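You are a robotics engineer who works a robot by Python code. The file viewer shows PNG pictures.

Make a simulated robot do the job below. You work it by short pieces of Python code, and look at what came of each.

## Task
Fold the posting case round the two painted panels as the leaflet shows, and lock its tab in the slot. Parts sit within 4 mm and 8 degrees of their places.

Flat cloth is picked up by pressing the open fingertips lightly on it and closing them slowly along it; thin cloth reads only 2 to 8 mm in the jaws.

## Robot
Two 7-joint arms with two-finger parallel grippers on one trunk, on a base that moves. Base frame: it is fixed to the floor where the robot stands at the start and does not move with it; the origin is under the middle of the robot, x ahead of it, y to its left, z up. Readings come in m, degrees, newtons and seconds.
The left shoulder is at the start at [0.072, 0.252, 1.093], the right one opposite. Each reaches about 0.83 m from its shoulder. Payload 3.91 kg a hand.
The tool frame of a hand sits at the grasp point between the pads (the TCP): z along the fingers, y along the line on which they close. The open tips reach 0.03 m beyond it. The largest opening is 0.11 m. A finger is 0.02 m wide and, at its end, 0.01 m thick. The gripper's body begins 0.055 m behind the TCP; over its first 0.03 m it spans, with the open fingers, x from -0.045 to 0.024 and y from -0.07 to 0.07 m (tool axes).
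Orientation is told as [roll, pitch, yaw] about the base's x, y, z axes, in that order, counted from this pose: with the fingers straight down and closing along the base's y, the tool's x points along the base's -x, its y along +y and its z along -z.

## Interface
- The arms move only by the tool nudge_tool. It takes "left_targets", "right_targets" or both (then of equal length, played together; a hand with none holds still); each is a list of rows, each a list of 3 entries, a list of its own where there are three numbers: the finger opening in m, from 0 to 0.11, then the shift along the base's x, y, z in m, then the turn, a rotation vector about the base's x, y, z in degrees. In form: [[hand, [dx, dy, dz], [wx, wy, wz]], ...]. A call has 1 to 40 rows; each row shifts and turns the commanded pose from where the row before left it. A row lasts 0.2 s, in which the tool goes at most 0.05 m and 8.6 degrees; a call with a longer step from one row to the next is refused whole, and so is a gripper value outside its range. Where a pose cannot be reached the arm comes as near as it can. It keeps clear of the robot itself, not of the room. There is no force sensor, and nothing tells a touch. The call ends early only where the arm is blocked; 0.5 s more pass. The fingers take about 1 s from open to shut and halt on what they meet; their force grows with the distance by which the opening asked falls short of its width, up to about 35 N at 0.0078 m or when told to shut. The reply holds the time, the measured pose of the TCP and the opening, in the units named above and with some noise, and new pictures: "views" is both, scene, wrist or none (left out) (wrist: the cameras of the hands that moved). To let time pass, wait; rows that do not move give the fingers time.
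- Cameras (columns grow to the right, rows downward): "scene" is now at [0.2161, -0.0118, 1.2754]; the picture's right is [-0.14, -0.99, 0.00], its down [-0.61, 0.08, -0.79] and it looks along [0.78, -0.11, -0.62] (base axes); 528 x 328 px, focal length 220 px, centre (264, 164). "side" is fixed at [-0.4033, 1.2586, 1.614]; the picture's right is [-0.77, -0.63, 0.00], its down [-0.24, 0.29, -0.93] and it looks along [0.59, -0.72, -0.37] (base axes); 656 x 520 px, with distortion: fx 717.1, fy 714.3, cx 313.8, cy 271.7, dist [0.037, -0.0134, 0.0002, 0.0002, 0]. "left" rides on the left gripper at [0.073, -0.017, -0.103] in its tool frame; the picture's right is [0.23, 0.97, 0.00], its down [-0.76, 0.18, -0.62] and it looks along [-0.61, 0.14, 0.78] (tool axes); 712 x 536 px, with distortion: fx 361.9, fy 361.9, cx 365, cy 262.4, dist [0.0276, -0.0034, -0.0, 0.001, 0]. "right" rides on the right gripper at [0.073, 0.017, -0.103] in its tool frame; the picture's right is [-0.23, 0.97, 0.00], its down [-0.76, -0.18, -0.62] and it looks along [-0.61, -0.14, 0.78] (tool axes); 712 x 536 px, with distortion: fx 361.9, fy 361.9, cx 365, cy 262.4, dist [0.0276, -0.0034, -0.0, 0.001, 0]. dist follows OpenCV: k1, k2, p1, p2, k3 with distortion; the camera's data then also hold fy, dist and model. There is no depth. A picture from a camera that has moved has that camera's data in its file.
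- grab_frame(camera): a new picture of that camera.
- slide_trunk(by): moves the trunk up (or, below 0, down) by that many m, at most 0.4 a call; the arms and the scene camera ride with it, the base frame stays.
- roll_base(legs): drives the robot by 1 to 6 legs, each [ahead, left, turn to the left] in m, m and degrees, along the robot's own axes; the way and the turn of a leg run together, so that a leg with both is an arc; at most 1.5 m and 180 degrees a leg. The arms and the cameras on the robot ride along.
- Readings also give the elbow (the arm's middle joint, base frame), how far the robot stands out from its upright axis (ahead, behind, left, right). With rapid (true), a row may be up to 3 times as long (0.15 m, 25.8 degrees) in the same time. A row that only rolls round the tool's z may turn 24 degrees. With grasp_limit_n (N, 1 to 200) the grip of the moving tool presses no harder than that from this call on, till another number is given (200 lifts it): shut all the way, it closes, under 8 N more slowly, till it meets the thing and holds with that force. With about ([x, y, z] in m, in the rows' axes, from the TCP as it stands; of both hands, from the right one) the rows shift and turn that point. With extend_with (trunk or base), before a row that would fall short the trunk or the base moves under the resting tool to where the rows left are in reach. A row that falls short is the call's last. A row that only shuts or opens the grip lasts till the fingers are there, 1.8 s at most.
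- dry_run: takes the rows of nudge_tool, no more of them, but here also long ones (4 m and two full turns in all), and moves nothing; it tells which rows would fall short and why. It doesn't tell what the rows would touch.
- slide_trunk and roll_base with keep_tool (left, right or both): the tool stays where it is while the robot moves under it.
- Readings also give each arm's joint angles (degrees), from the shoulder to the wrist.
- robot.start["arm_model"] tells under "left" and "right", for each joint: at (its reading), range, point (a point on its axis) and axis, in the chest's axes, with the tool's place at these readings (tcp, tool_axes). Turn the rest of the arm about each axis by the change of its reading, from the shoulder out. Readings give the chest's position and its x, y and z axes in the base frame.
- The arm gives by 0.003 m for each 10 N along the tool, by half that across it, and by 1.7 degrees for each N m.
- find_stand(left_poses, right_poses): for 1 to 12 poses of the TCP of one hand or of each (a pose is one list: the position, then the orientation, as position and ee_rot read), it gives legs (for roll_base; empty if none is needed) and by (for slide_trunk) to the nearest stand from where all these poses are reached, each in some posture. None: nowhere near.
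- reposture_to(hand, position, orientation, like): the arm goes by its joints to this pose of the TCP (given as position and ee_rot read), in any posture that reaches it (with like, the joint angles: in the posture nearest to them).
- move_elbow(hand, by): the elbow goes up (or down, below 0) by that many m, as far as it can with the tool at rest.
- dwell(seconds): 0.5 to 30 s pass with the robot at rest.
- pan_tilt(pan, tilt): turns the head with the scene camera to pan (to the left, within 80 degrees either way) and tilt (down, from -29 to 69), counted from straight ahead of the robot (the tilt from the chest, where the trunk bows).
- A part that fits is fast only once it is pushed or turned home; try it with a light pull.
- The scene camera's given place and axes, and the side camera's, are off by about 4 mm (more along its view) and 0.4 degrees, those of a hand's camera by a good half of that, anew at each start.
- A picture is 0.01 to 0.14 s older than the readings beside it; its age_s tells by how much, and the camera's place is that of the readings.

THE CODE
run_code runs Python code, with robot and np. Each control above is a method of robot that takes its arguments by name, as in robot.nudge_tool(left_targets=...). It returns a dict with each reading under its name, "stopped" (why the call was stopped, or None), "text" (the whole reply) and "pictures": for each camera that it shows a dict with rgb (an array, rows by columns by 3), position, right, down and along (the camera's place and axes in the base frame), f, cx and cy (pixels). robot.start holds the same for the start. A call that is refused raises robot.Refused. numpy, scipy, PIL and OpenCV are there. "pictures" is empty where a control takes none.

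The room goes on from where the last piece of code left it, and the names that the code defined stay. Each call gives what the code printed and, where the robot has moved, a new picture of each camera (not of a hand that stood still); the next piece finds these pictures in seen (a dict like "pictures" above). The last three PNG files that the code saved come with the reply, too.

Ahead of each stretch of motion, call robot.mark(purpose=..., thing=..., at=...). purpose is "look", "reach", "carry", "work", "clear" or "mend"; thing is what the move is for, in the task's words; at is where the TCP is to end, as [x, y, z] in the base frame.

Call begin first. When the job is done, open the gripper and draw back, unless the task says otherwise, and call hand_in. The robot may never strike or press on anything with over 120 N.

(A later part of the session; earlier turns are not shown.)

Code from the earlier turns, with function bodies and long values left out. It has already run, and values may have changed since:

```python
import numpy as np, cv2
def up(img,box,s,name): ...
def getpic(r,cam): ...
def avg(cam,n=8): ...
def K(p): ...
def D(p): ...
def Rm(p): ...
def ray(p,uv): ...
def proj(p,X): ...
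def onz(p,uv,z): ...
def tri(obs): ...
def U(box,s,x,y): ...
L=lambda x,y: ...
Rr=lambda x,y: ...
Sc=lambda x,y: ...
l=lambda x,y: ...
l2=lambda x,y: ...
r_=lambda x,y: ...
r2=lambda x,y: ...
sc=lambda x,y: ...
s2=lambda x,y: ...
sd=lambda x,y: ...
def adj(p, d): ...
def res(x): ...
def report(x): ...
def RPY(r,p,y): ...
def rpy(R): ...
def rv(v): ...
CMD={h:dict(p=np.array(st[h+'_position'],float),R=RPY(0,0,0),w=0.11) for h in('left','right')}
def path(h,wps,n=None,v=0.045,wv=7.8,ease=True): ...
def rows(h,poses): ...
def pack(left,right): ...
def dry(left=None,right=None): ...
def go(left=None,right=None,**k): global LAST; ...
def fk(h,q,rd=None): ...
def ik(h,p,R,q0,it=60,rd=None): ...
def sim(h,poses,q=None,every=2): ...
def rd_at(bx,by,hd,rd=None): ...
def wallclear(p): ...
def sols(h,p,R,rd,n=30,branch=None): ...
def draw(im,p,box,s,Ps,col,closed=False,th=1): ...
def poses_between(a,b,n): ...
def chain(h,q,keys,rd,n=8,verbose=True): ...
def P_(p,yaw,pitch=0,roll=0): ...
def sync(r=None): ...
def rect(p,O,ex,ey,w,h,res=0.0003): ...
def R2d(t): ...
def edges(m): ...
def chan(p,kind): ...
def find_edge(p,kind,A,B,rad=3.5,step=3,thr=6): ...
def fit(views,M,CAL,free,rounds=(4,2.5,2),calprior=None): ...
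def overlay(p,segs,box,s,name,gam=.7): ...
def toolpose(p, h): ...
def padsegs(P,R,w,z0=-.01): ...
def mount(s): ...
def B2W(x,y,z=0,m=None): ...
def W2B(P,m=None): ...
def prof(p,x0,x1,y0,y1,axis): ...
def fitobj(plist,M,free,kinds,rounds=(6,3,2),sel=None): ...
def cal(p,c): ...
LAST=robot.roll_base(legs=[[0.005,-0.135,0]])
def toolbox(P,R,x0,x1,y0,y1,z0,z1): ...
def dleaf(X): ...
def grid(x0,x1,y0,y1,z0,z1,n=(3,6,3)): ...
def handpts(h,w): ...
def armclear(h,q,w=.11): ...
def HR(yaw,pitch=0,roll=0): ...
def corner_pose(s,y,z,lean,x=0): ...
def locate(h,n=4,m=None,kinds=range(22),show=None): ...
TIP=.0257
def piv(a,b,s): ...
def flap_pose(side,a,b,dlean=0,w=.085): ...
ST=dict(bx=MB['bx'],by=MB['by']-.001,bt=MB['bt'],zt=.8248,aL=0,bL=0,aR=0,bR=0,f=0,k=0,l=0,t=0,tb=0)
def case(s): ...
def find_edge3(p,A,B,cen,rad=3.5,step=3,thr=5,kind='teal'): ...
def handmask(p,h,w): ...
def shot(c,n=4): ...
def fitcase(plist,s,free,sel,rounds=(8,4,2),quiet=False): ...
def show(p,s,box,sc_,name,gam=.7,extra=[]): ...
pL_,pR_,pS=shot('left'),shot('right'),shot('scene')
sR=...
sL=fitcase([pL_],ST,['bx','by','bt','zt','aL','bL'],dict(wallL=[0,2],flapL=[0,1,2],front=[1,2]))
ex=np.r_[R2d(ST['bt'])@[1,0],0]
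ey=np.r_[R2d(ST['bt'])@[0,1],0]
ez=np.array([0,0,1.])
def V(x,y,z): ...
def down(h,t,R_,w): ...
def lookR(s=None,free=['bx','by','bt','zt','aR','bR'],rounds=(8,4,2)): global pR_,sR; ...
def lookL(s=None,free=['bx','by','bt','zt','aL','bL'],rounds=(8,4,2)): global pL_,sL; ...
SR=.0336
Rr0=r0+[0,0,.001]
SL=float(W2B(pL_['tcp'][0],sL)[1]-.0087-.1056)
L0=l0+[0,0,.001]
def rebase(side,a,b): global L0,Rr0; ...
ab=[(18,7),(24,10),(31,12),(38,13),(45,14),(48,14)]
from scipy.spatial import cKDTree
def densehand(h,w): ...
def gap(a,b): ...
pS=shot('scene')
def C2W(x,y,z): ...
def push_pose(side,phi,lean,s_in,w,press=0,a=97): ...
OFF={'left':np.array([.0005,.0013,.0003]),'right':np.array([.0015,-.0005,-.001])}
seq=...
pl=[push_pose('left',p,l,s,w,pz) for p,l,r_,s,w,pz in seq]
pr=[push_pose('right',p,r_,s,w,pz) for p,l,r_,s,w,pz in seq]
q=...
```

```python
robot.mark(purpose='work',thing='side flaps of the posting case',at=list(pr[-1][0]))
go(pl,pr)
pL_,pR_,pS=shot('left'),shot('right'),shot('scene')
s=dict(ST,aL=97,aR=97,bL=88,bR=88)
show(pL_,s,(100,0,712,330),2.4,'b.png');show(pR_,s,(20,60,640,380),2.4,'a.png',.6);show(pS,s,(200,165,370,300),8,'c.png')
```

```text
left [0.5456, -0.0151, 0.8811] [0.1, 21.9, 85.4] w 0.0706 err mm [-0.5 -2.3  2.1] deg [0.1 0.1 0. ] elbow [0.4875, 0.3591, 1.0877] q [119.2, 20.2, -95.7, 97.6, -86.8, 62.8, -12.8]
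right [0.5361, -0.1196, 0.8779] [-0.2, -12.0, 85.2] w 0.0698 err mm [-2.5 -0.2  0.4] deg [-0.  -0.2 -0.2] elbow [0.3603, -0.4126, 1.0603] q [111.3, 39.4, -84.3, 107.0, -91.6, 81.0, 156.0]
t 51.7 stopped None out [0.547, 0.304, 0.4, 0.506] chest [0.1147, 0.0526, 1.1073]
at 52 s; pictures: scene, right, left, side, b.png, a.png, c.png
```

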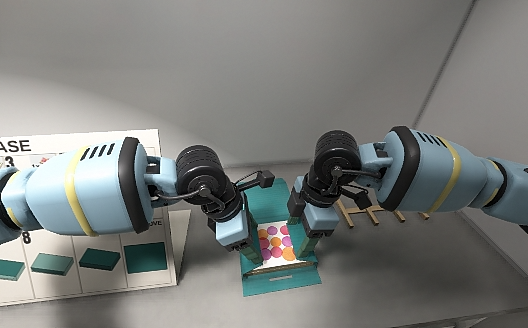

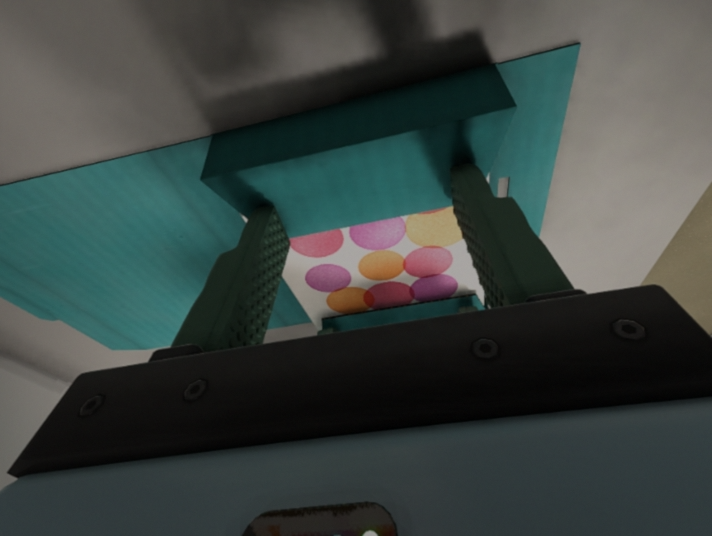

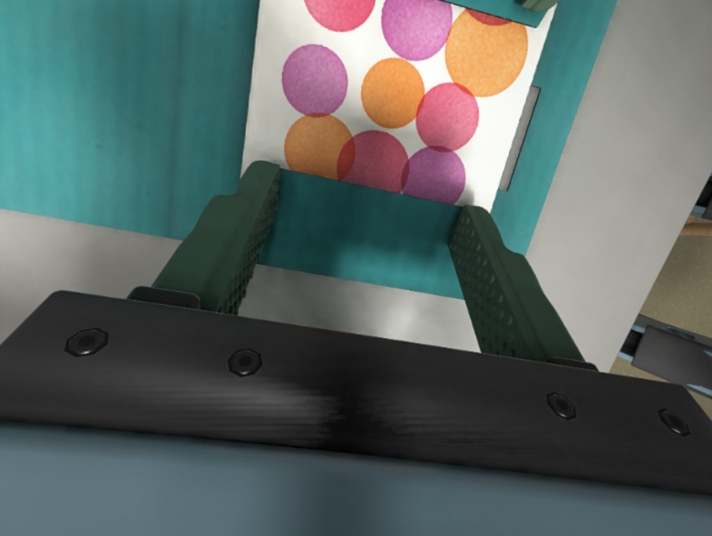

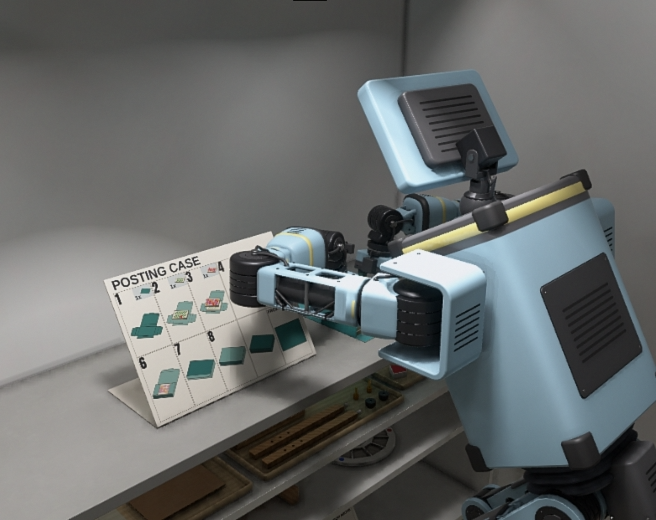

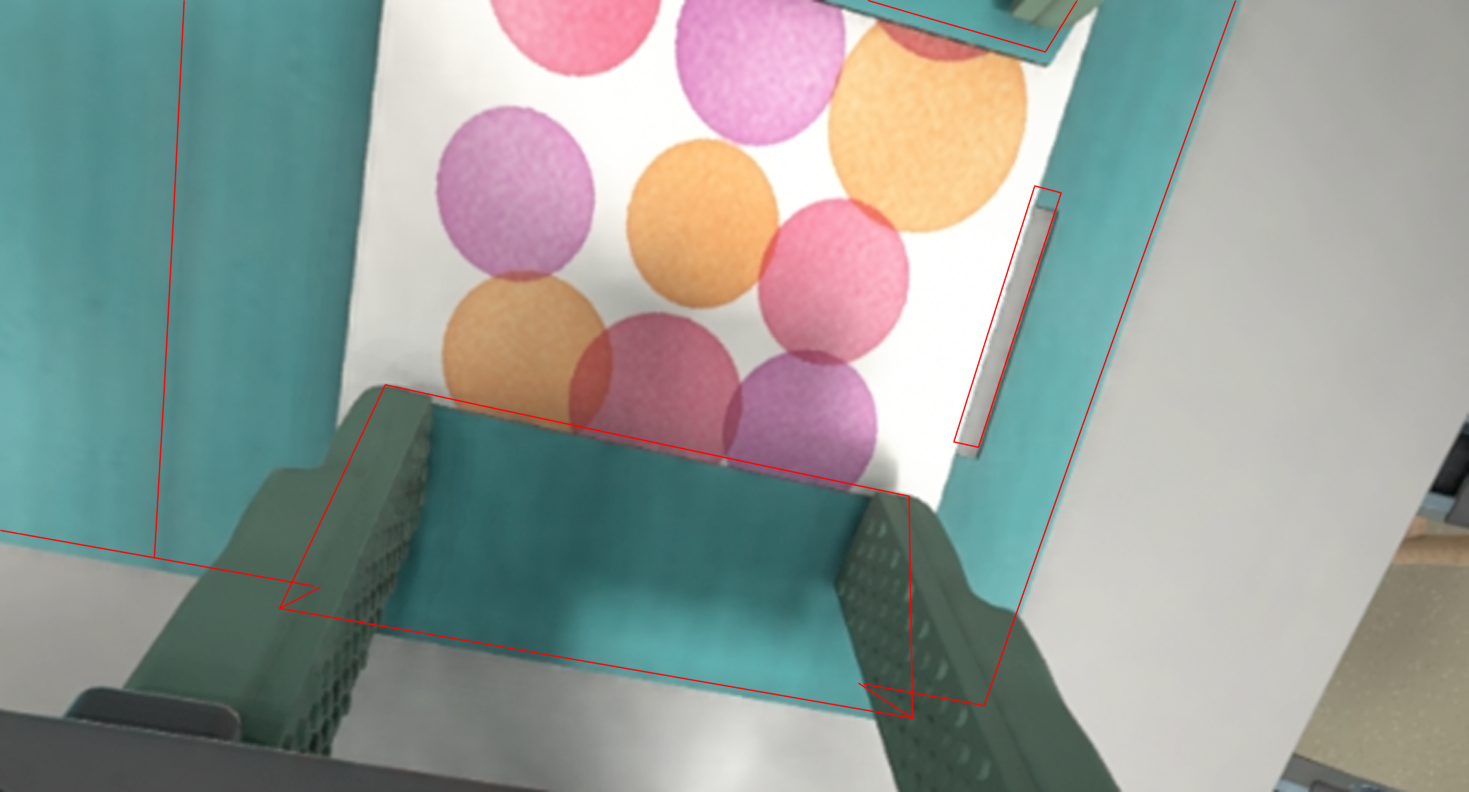

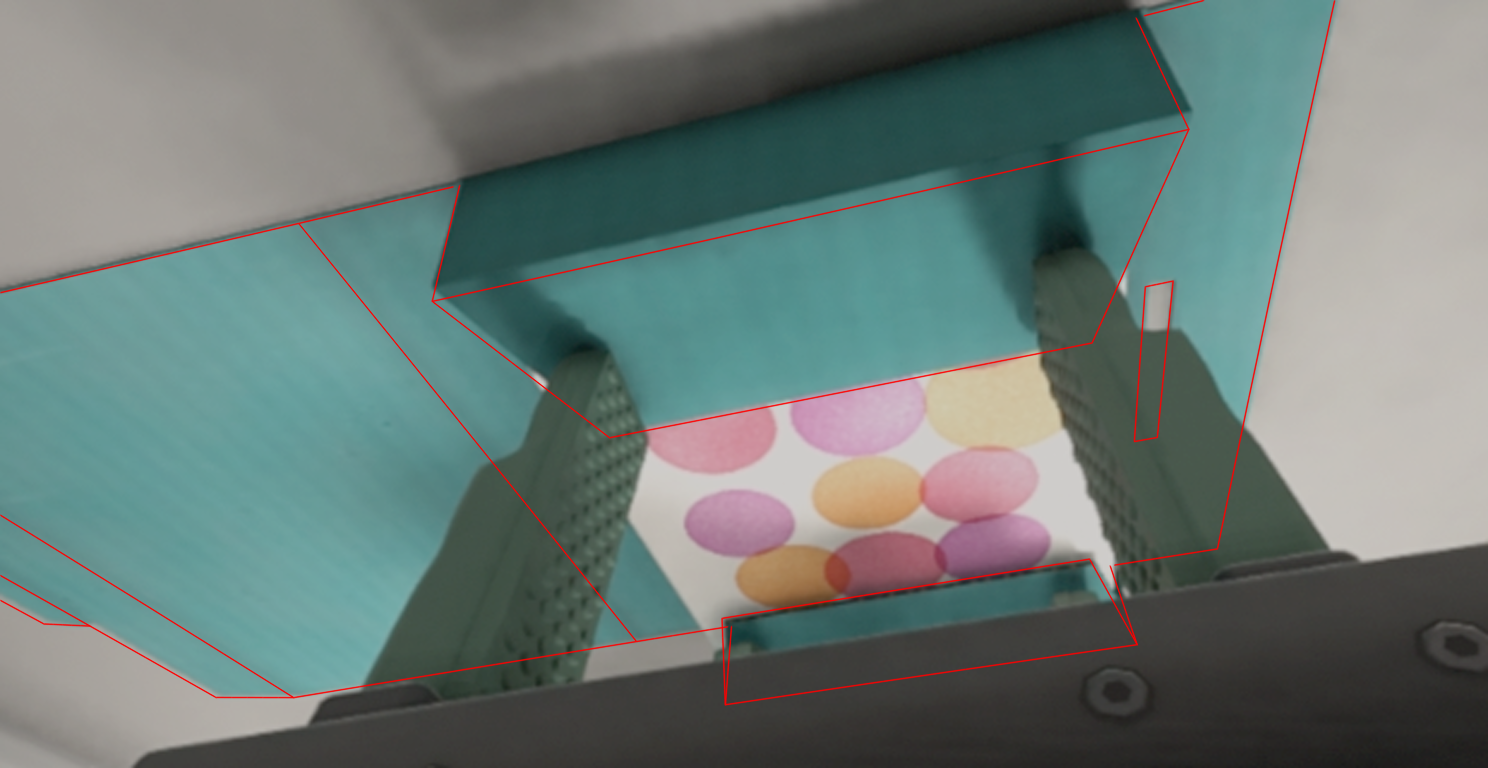

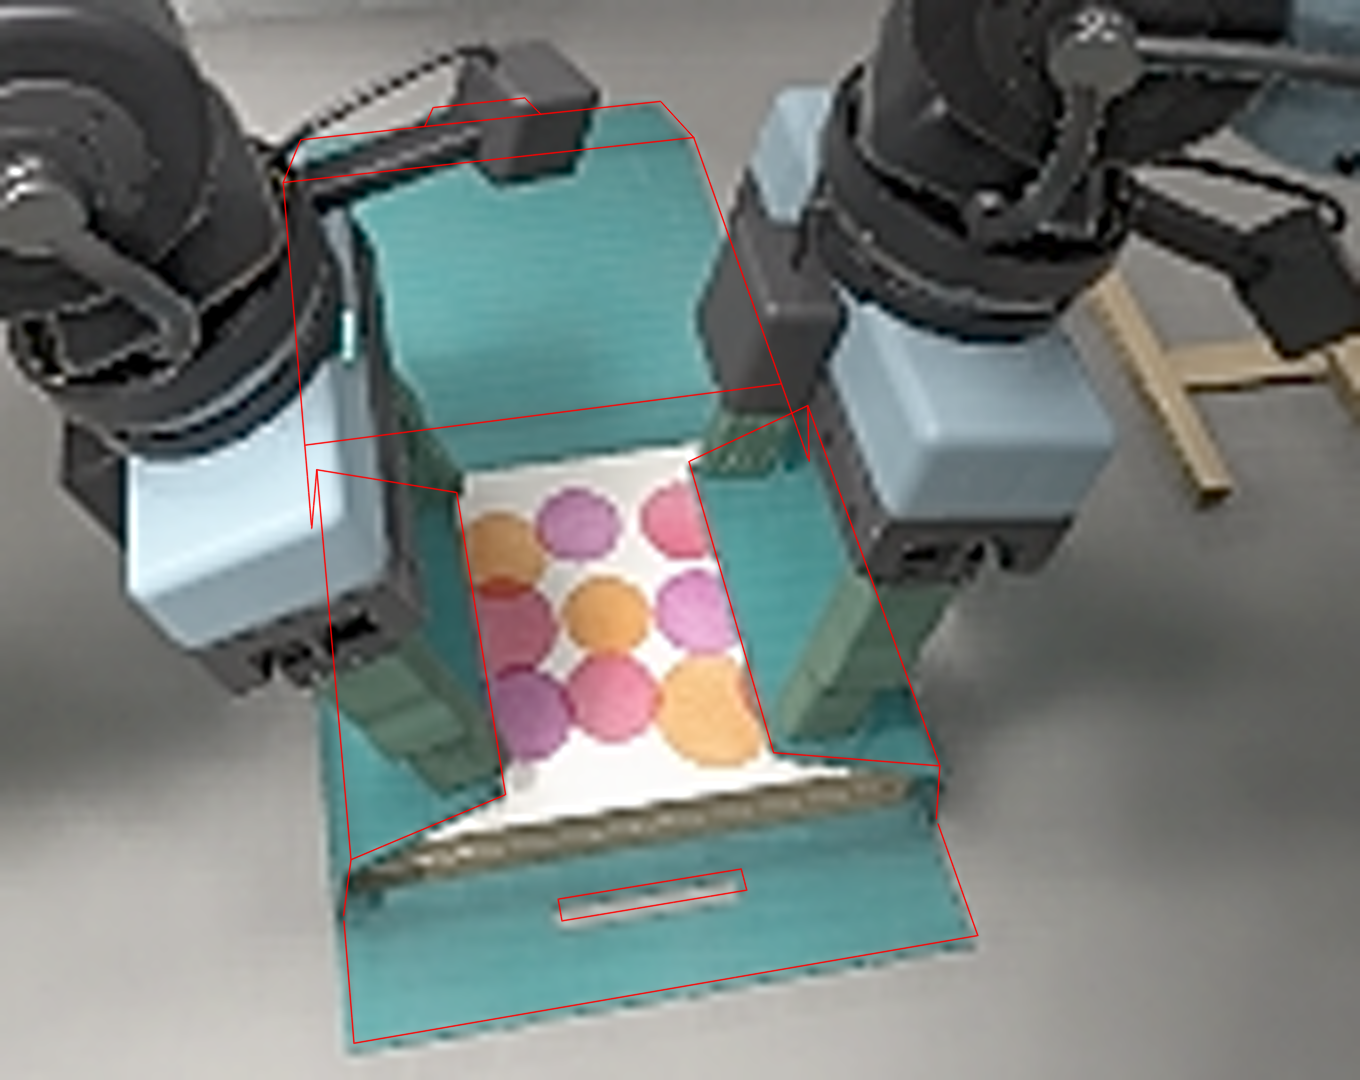

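```python
def tip_pose(x,y,z,R,c): return C2W(x,y,z)-R@np.array(c)
Rf=HR(180,3,0);print(Rf[:,0],Rf[:,2])
p0=CMD['right']['p'].copy()
t=tip_pose(-.100,-.03,.018,Rf,[.01,0,TIP])
pp=path('right',[(p0+V(0,-.014,.035),HR(96,0,9),.07),(p0+V(-.07,-.02,.04),HR(140,0,3),.06),(t+V(0,0,.02),HR(176,3,0),.05),(t,Rf,.045)])
cl=(CMD['left']['p'],CMD['left']['R'],.07)
print([round(gap(cl,b),3) for b in pp]);sim('right',pp,every=4);dry(None,pp)
```

```text
[ 0.9953 -0.081  -0.0523] [-0.0522  0.0042 -0.9986]
[np.float64(0.026), np.float64(0.024), np.float64(0.02), np.float64(0.025), np.float64(0.015), np.float64(0.015), np.float64(0.025), np.float64(0.029), np.float64(0.03), np.float64(0.04), np.float64(0.036), np.float64(0.023), np.float64(0.018), np.float64(0.018)]
0 [ 0.538 -0.13   0.903] [114.  40. -84. 107. -89.  84. 152.] e0.0000 elbow [ 0.36  -0.417  1.072]
4 [ 0.5   -0.134  0.917] [116.  41. -84. 115. -89.  89. 130.] e0.0000 elbow [ 0.355 -0.423  1.083]
8 [ 0.453 -0.125  0.915] [117.  41. -85. 124. -89.  92. 111.] e0.0000 elbow [ 0.355 -0.424  1.086]
12 [ 0.43  -0.089  0.884] [114.  35. -88. 124. -92.  91.  91.] e0.0000 elbow [ 0.379 -0.392  1.069]
13 [ 0.43  -0.089  0.869] [113.  35. -90. 124. -94.  90.  88.] e0.0000 elbow [ 0.378 -0.392  1.062]
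every row is in reach
at 52 s; pictures: scene, side
```

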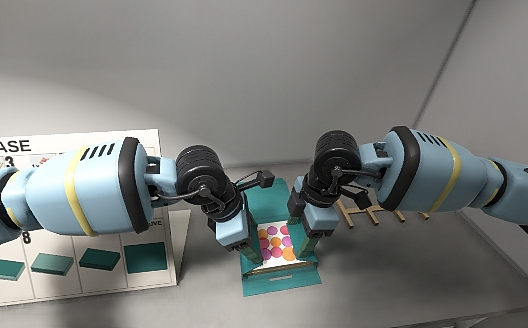

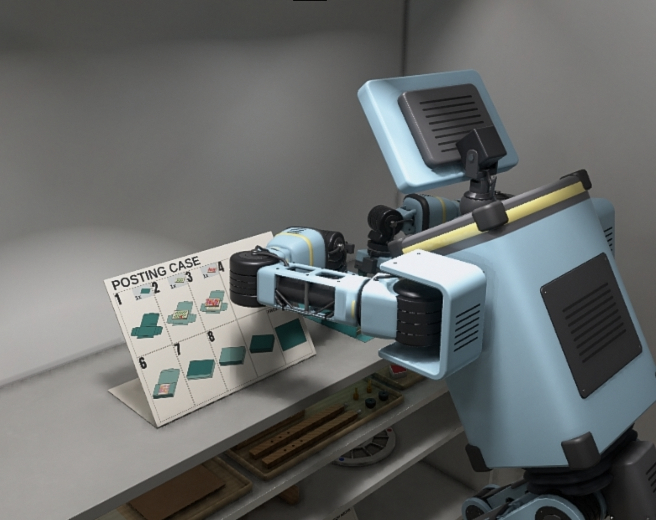

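```python
t=tip_pose(-.100,-.05,.028,Rf,[.01,0,TIP])
pp=path('right',[(p0+V(0,-.024,.034),HR(94,0,9),.07),(p0+V(-.07,-.035,.036),HR(138,0,3),.06),(t,Rf,.045)])
print([round(gap(cl,b),3) for b in pp]);sim('right',pp,every=4)
robot.mark(purpose='reach',thing='front wall of the posting case',at=list(tip_pose(-.09,-.02,0,Rf,[.01,0,TIP])))
go(None,pp)
pL_,pR_,pS=shot('left'),shot('right'),shot('scene')
s=dict(ST,aL=95,aR=80,bL=88,bR=72)
show(pL_,s,(100,0,712,330),2.4,'b.png');show(pR_,s,(0,0,712,380),2.1,'a.png',.6);show(pS,s,(200,165,370,300),8,'c.png')
```

```text
[np.float64(0.033), np.float64(0.036), np.float64(0.033), np.float64(0.038), np.float64(0.031), np.float64(0.026), np.float64(0.036), np.float64(0.042), np.float64(0.041), np.float64(0.043), np.float64(0.052), np.float64(0.05), np.float64(0.04), np.float64(0.036)]
0 [ 0.538 -0.136  0.902] [114.  41. -84. 107. -89.  84. 152.] e0.0000 elbow [ 0.356 -0.421  1.071]
4 [ 0.497 -0.148  0.913] [116.  44. -84. 116. -89.  89. 130.] e0.0000 elbow [ 0.345 -0.434  1.082]
8 [ 0.454 -0.145  0.91 ] [116.  45. -85. 124. -89.  91. 109.] e0.0000 elbow [ 0.34  -0.439  1.083]
12 [ 0.43  -0.113  0.883] [114.  39. -88. 126. -92.  91.  88.] e0.0000 elbow [ 0.362 -0.413  1.069]
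13 [ 0.429 -0.109  0.879] [114.  38. -89. 126. -92.  91.  86.] e0.0000 elbow [ 0.365 -0.41   1.068]
right [0.4284, -0.1083, 0.8805] [-0.1, -3.3, 175.4] w 0.0443 err mm [-0.5  0.9  1.1] deg [0.1 0.3 0. ] elbow [0.3684, -0.4101, 1.0628] q [113.2, 38.3, -87.7, 126.2, -92.3, 91.7, 86.8]
t 55.2 stopped None out [0.546, 0.304, 0.4, 0.498] chest [0.1149, 0.0525, 1.1074]
at 55 s; pictures: scene, right, side, b.png, a.png, c.png
```

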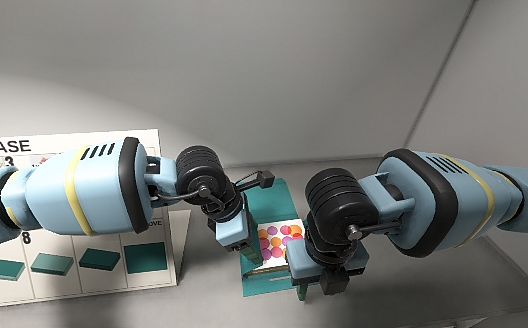

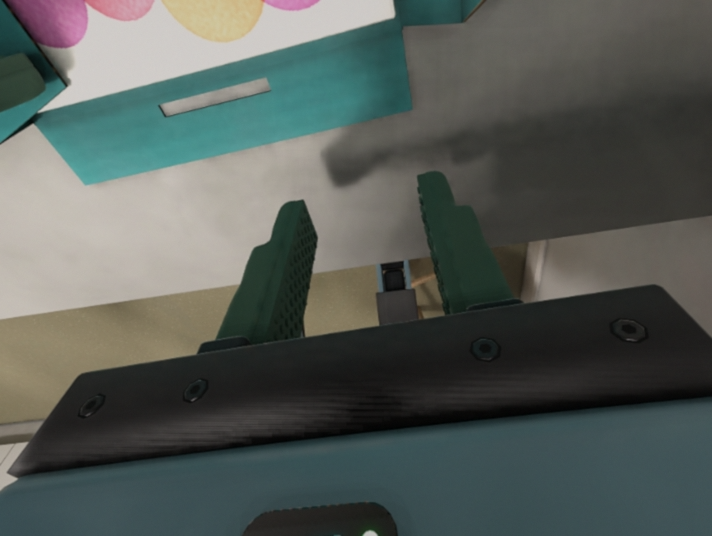

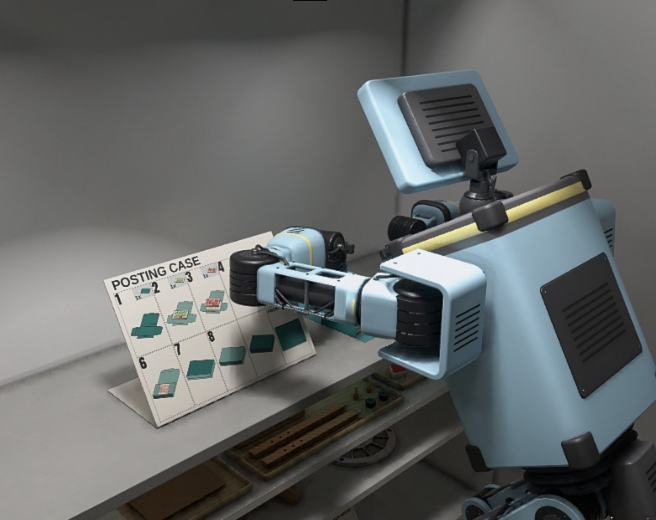

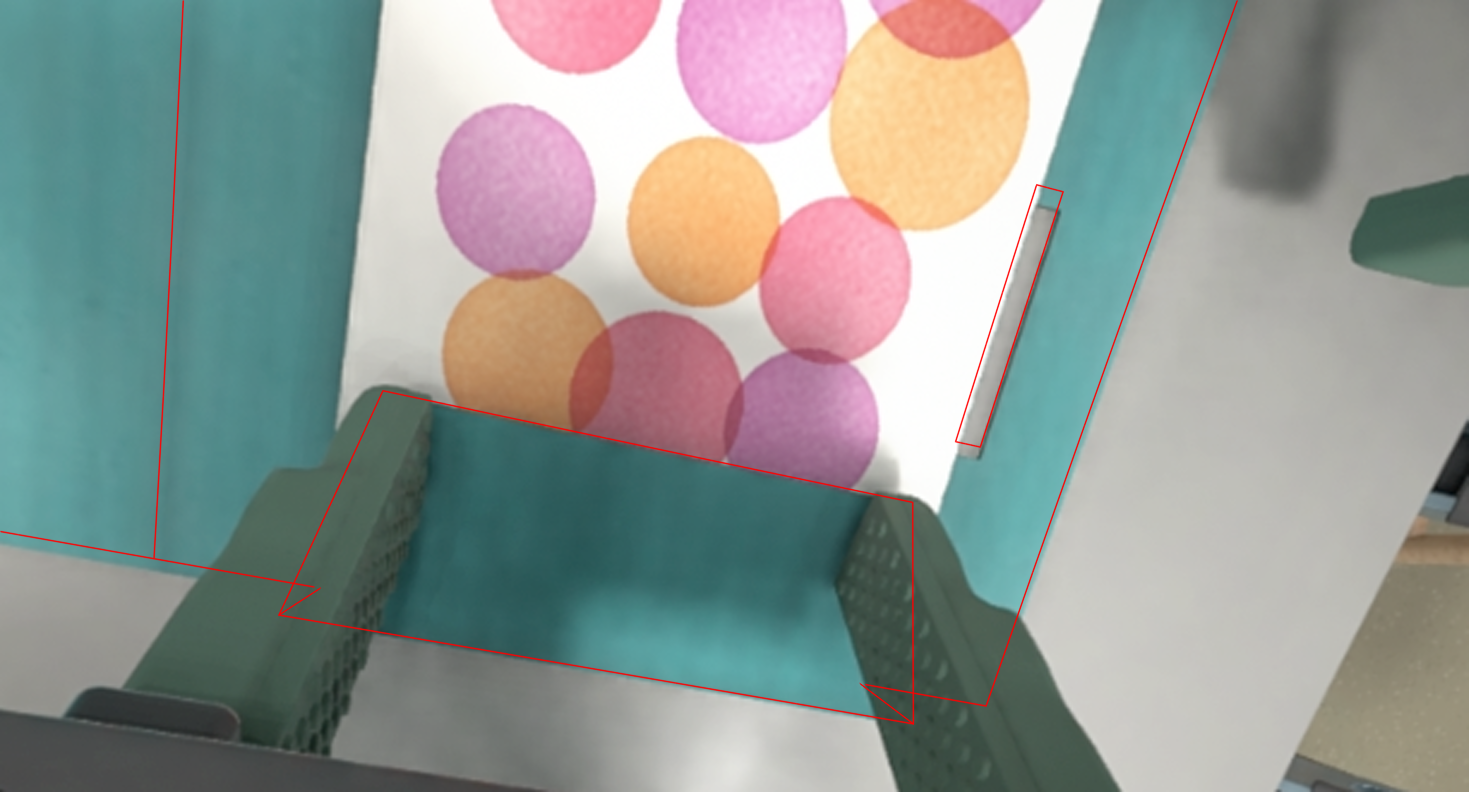

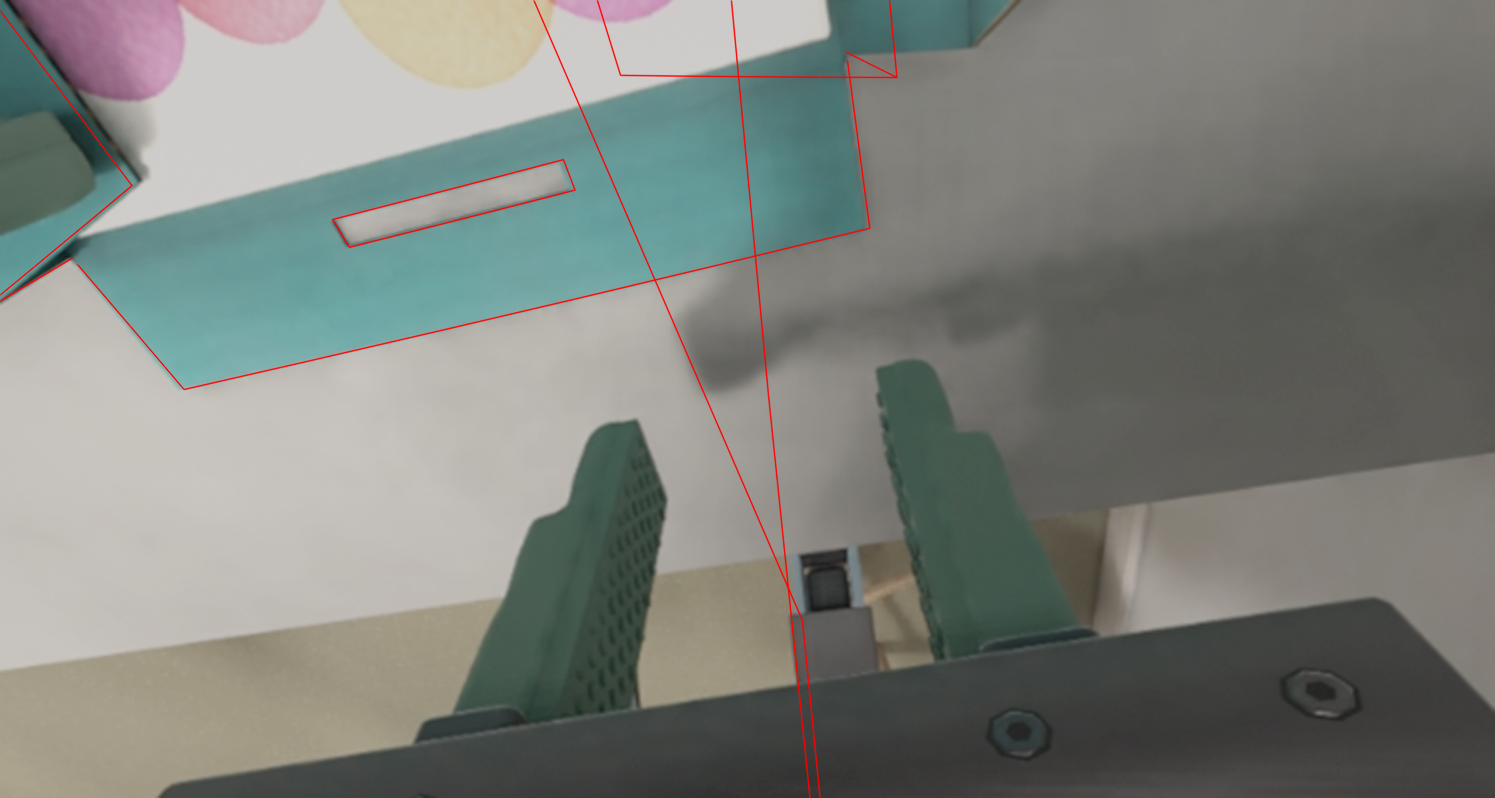

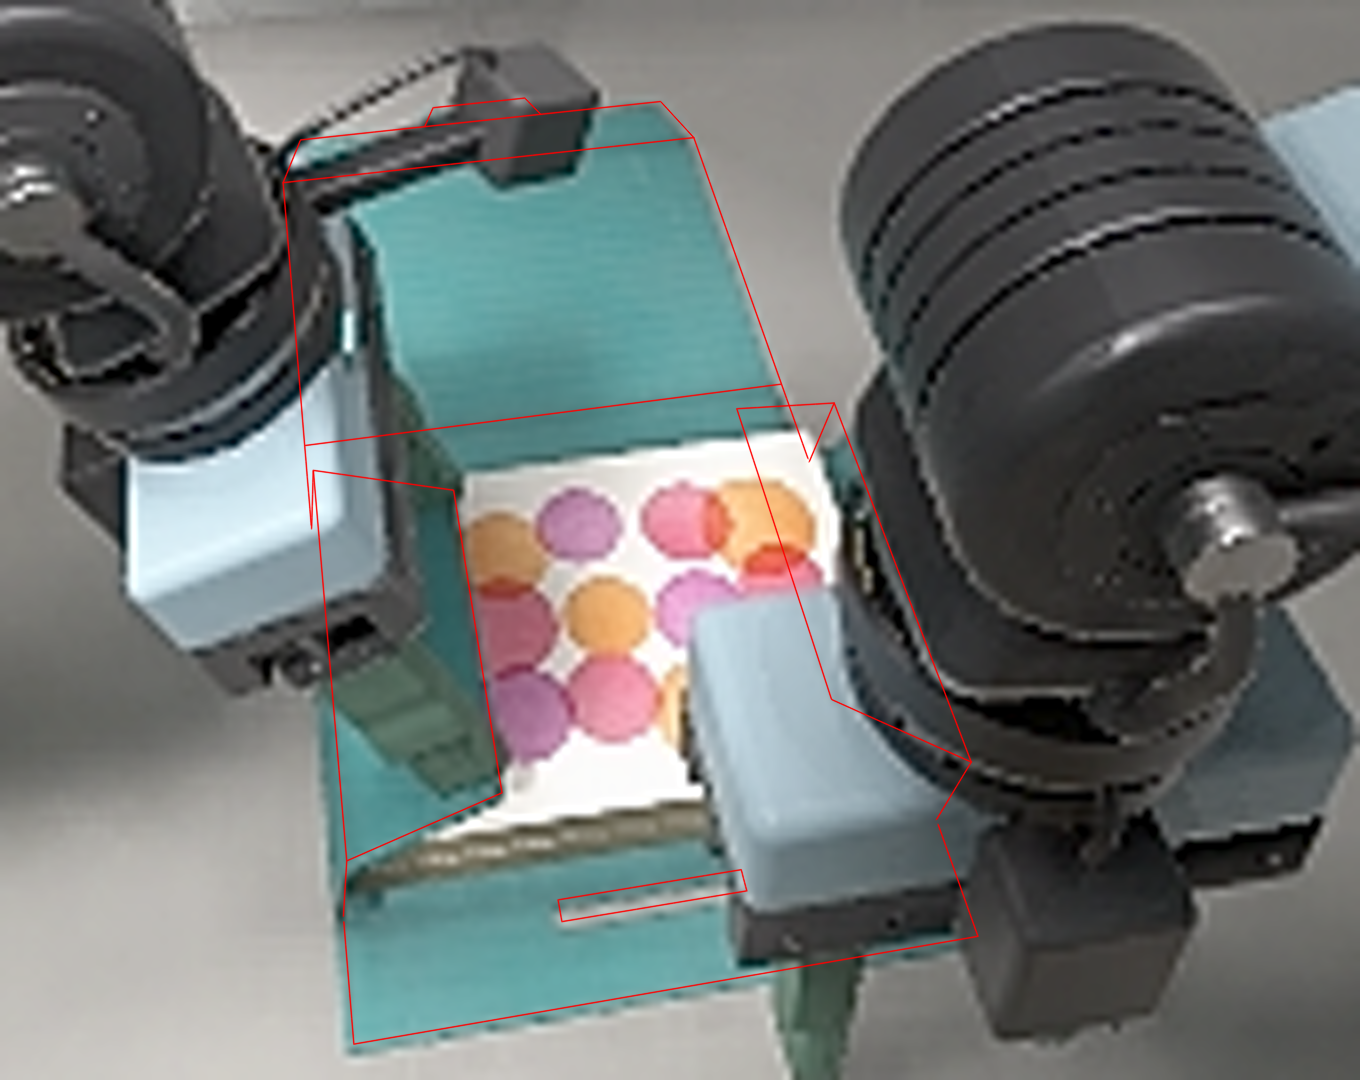

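```python
sb=fitcase([pR_],dict(ST,aL=95,bL=88),['bx','by','bt','zt'],dict(front=[0,1,2]))
for uv in(U((0,0),2.1,974,46),U((0,0),2.1,1018,0)):
    d=ray(pR_,uv);o=pR_['position']
    for xl in(-.0575,-.054,-.05,-.0457):
        t_=(xl-W2B(o,sb)[0])/(d@ex);print(xl,(W2B(o+t_*d,sb)*1000).round(1))
pD=shot('side');up(pD['rgb'],(290,230,440,350),9,'a.png');up(pS['rgb'],(270,190,400,300),10,'b.png');up((255*(pR_['rgb']/255.)**.6).astype(np.uint8),(370,0,520,70),10,'c.png')
```

```text
n [163] rms 0.14 {'bx': 541.2, 'by': -67.7, 'bt': -4.8, 'zt': 825.2}
-0.0575 [-57.4 -95.5  20.5]
-0.054 [-53.9 -91.9  38.3]
-0.05 [-49.9 -87.8  58.6]
-0.0457 [-45.7 -83.4  80.4]
-0.0575 [ -57.4 -107.9   -3.8]
-0.054 [ -53.9 -102.7   17.2]
-0.05 [-49.9 -96.7  41.1]
-0.0457 [-45.6 -90.3  66.9]
at 55 s; pictures: a.png, b.png, c.png
```

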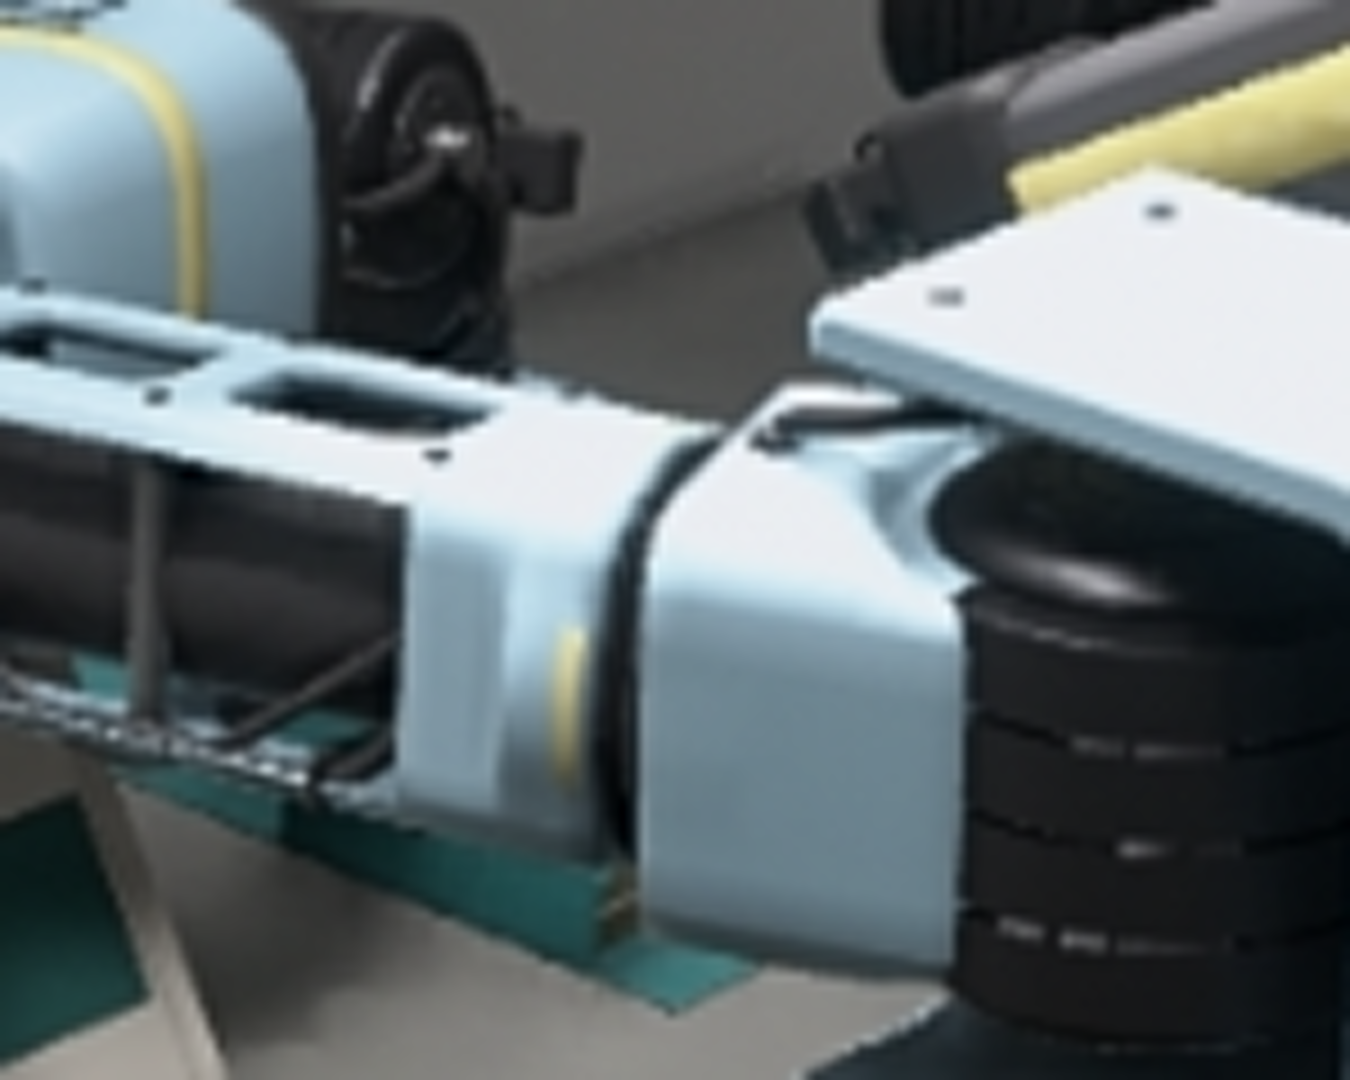

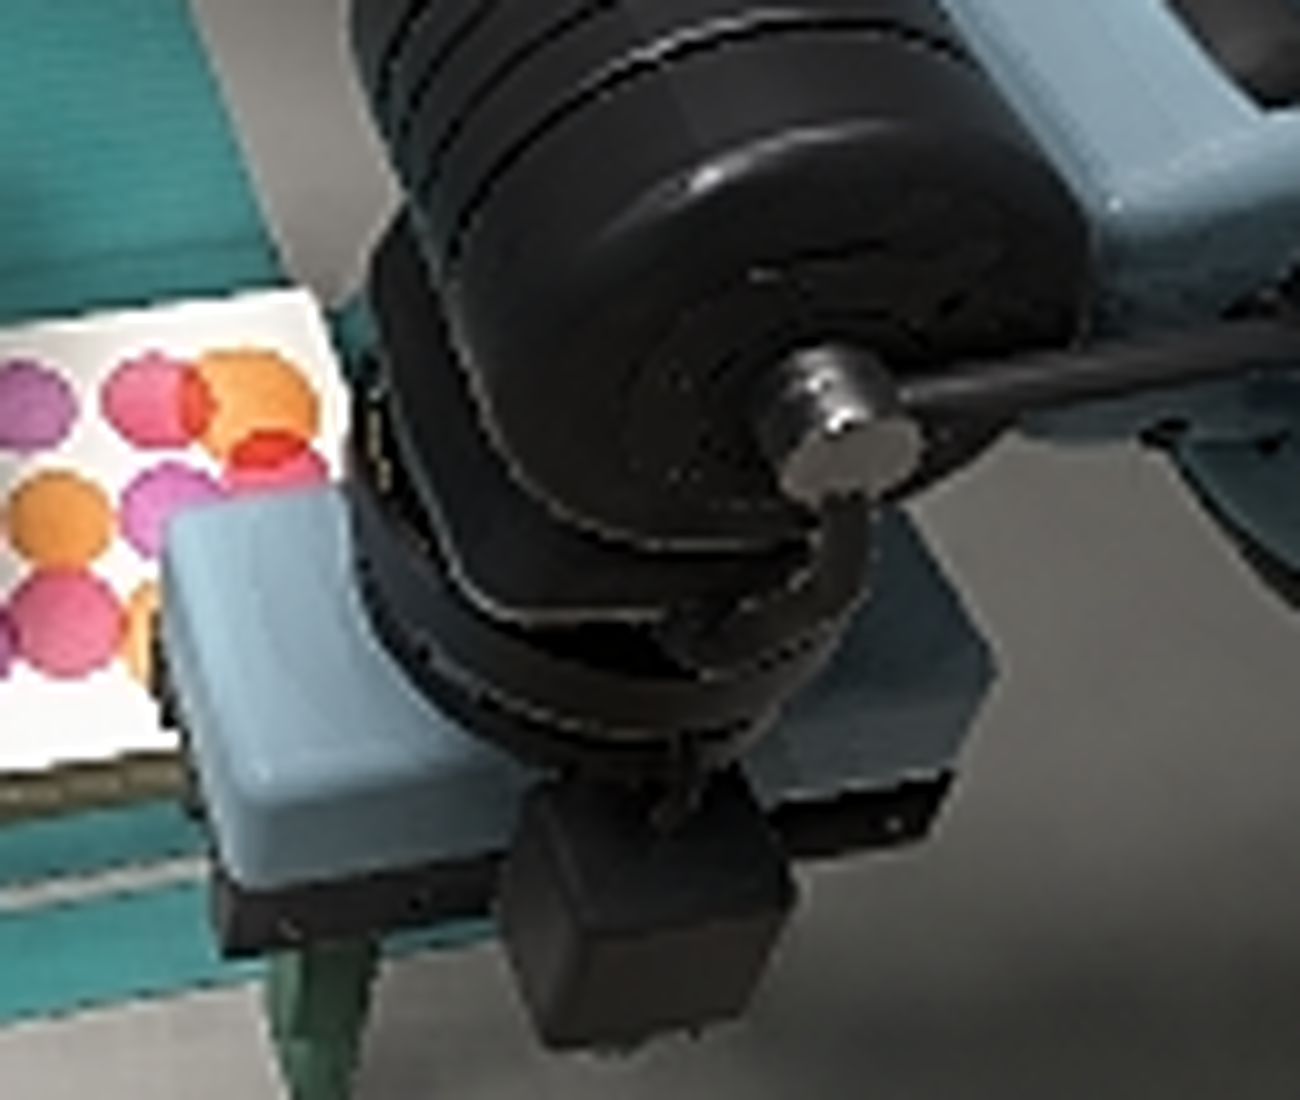

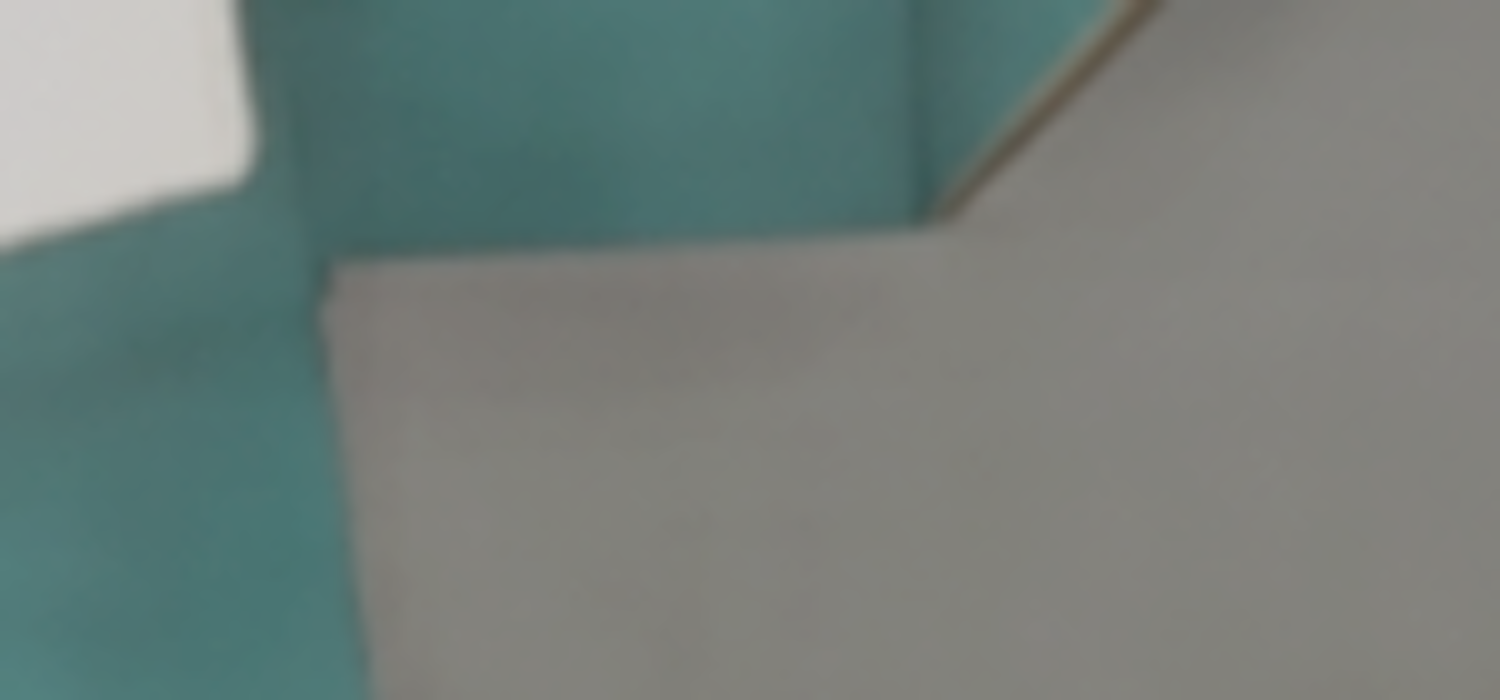

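```python
sR1=fitcase([pR_],dict(sb,aR=49,bR=42),['aR','bR'],dict(wallR=[2],flapR=[2]),rounds=(5,3,2))
a0=pR_['rgb'].copy()
LAST=robot.dwell(seconds=20)
pR_=shot('right');sb=fitcase([pR_],sb,['bx','by','bt','zt'],dict(front=[0,1,2]))
sR2=fitcase([pR_],dict(sb,aR=49,bR=42),['aR','bR'],dict(wallR=[2],flapR=[2]),rounds=(5,3,2))
up(np.vstack([(255*(a/255.)**.6).astype(np.uint8)[0:60,370:520] for a in(a0,pR_['rgb'])]),(0,0,150,120),8,'a.png')
```

```text
n [21] rms 0.08 {'aR': 49.8, 'bR': 42.0}
n [163] rms 0.14 {'bx': 541.2, 'by': -67.7, 'bt': -4.8, 'zt': 825.1}
n [20] rms 0.10 {'aR': 49.5, 'bR': 42.0}
at 75 s; pictures: scene, side, a.png
```

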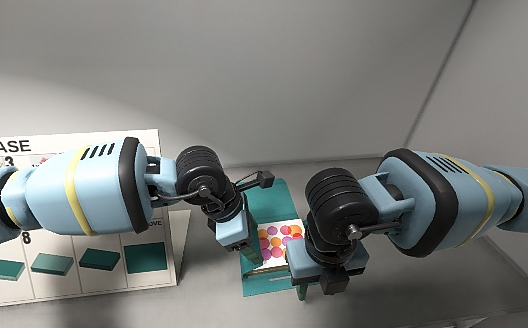

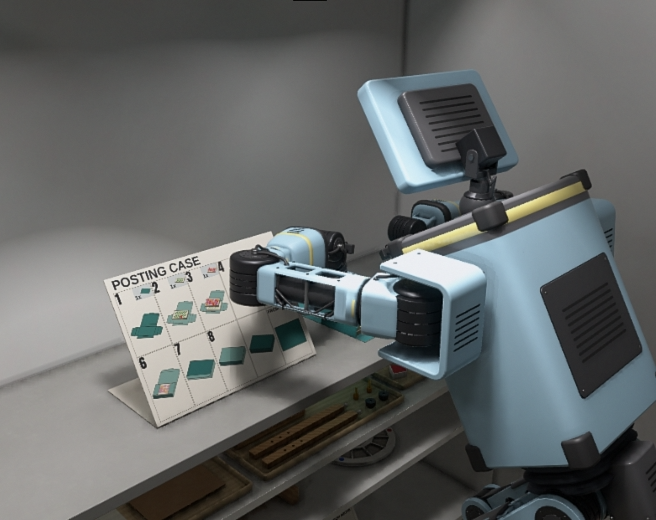

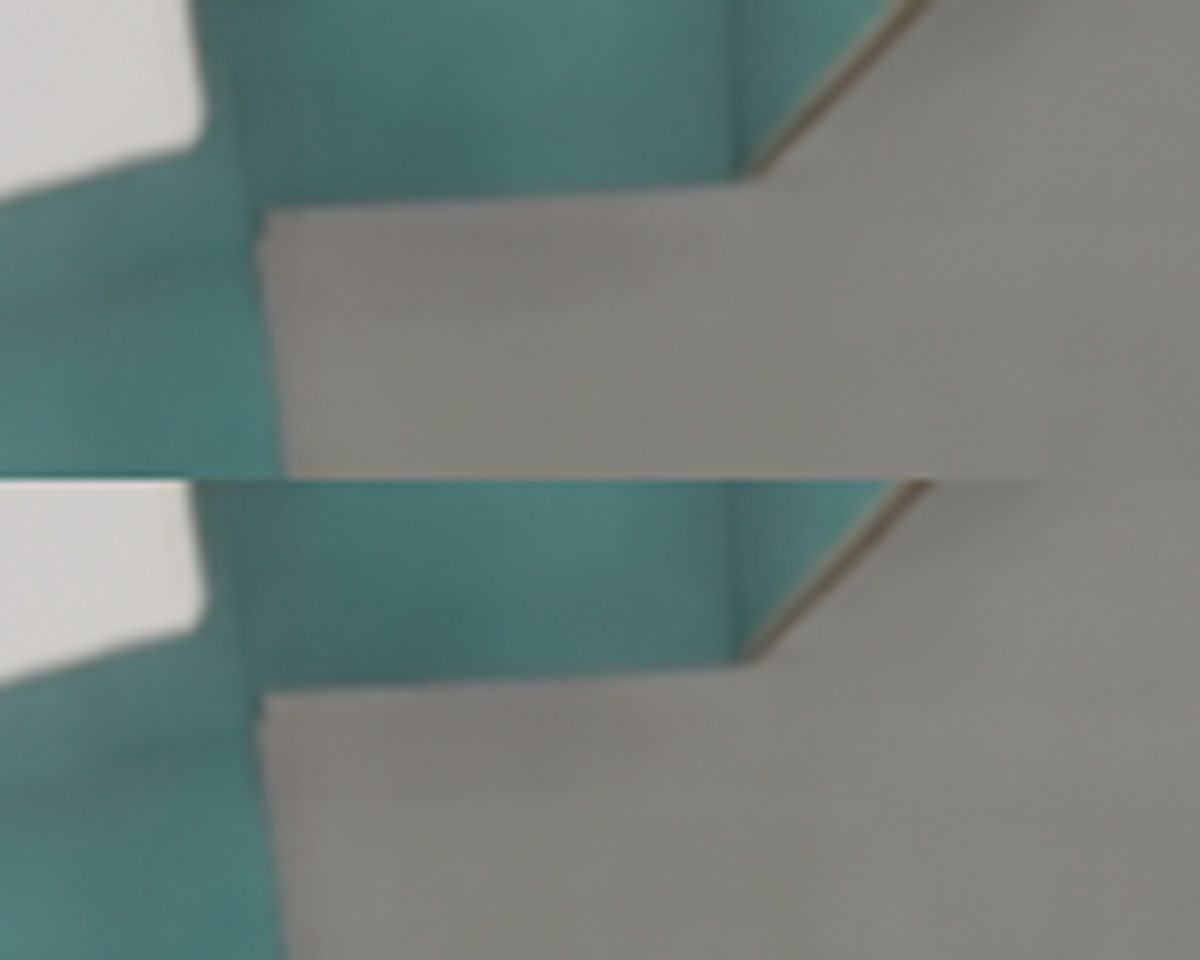

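```python
ST.update(bx=.5412,by=-.0677,bt=np.radians(-4.8),zt=.8252,aR=49.5,bR=42)
ex=np.r_[R2d(ST['bt'])@[1,0],0];ey=np.r_[R2d(ST['bt'])@[0,1],0];YAW=np.degrees(ST['bt'])
def hold_pose(x,y,z,lean=22,w=.04):
    R=HR(90,0,-lean);return (tip_pose(x,y,z,R,[-.01,0,TIP]),R,w)
def front_pose(f,y0,pitch,r=.0286,w=.06,dz=0):
    R=HR(180,pitch,0);a=np.radians(f)
    return (tip_pose(-.0587-r*np.cos(a)-.0012*np.sin(a),y0,r*np.sin(a)-.0012*np.cos(a)+dz,R,[.01,0,TIP]),R,w)
arc=[(0,3),(20,0),(40,-6),(60,-13),(80,-20),(105,-26)]
for x in(-.01,.005,.02):
    for y in(.02,.035):
        for y0 in(-.005,-.02):
            hp=hold_pose(x,y,.024);print(x,y,y0,[round(gap(hp,front_pose(f,y0,p)),3) for f,p in arc])
```

```text
-0.01 0.02 -0.005 [np.float64(0.002), np.float64(0.002), np.float64(0.002), np.float64(0.002), np.float64(0.003), np.float64(0.003)]
-0.01 0.02 -0.02 [np.float64(0.003), np.float64(0.002), np.float64(0.0), np.float64(0.002), np.float64(0.002), np.float64(0.002)]
-0.01 0.035 -0.005 [np.float64(0.003), np.float64(0.002), np.float64(0.0), np.float64(0.002), np.float64(0.002), np.float64(0.002)]
-0.01 0.035 -0.02 [np.float64(0.004), np.float64(0.002), np.float64(0.002), np.float64(0.003), np.float64(0.003), np.float64(0.004)]
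0.005 0.02 -0.005 [np.float64(0.002), np.float64(0.002), np.float64(0.004), np.float64(0.007), np.float64(0.015), np.float64(0.011)]
0.005 0.02 -0.02 [np.float64(0.003), np.float64(0.003), np.float64(0.004), np.float64(0.012), np.float64(0.014), np.float64(0.011)]
0.005 0.035 -0.005 [np.float64(0.003), np.float64(0.003), np.float64(0.004), np.float64(0.012), np.float64(0.014), np.float64(0.011)]
0.005 0.035 -0.02 [np.float64(0.002), np.float64(0.007), np.float64(0.009), np.float64(0.014), np.float64(0.015), np.float64(0.011)]
0.02 0.02 -0.005 [np.float64(0.01), np.float64(0.006), np.float64(0.014), np.float64(0.021), np.float64(0.029), np.float64(0.025)]
0.02 0.02 -0.02 [np.float64(0.015), np.float64(0.009), np.float64(0.019), np.float64(0.025), np.float64(0.029), np.float64(0.025)]
0.02 0.035 -0.005 [np.float64(0.015), np.float64(0.009), np.float64(0.019), np.float64(0.025), np.float64(0.029), np.float64(0.025)]
0.02 0.035 -0.02 [np.float64(0.017), np.float64(0.013), np.float64(0.023), np.float64(0.029), np.float64(0.029), np.float64(0.025)]
at 75 s; pictures: none, as the robot has not moved
```

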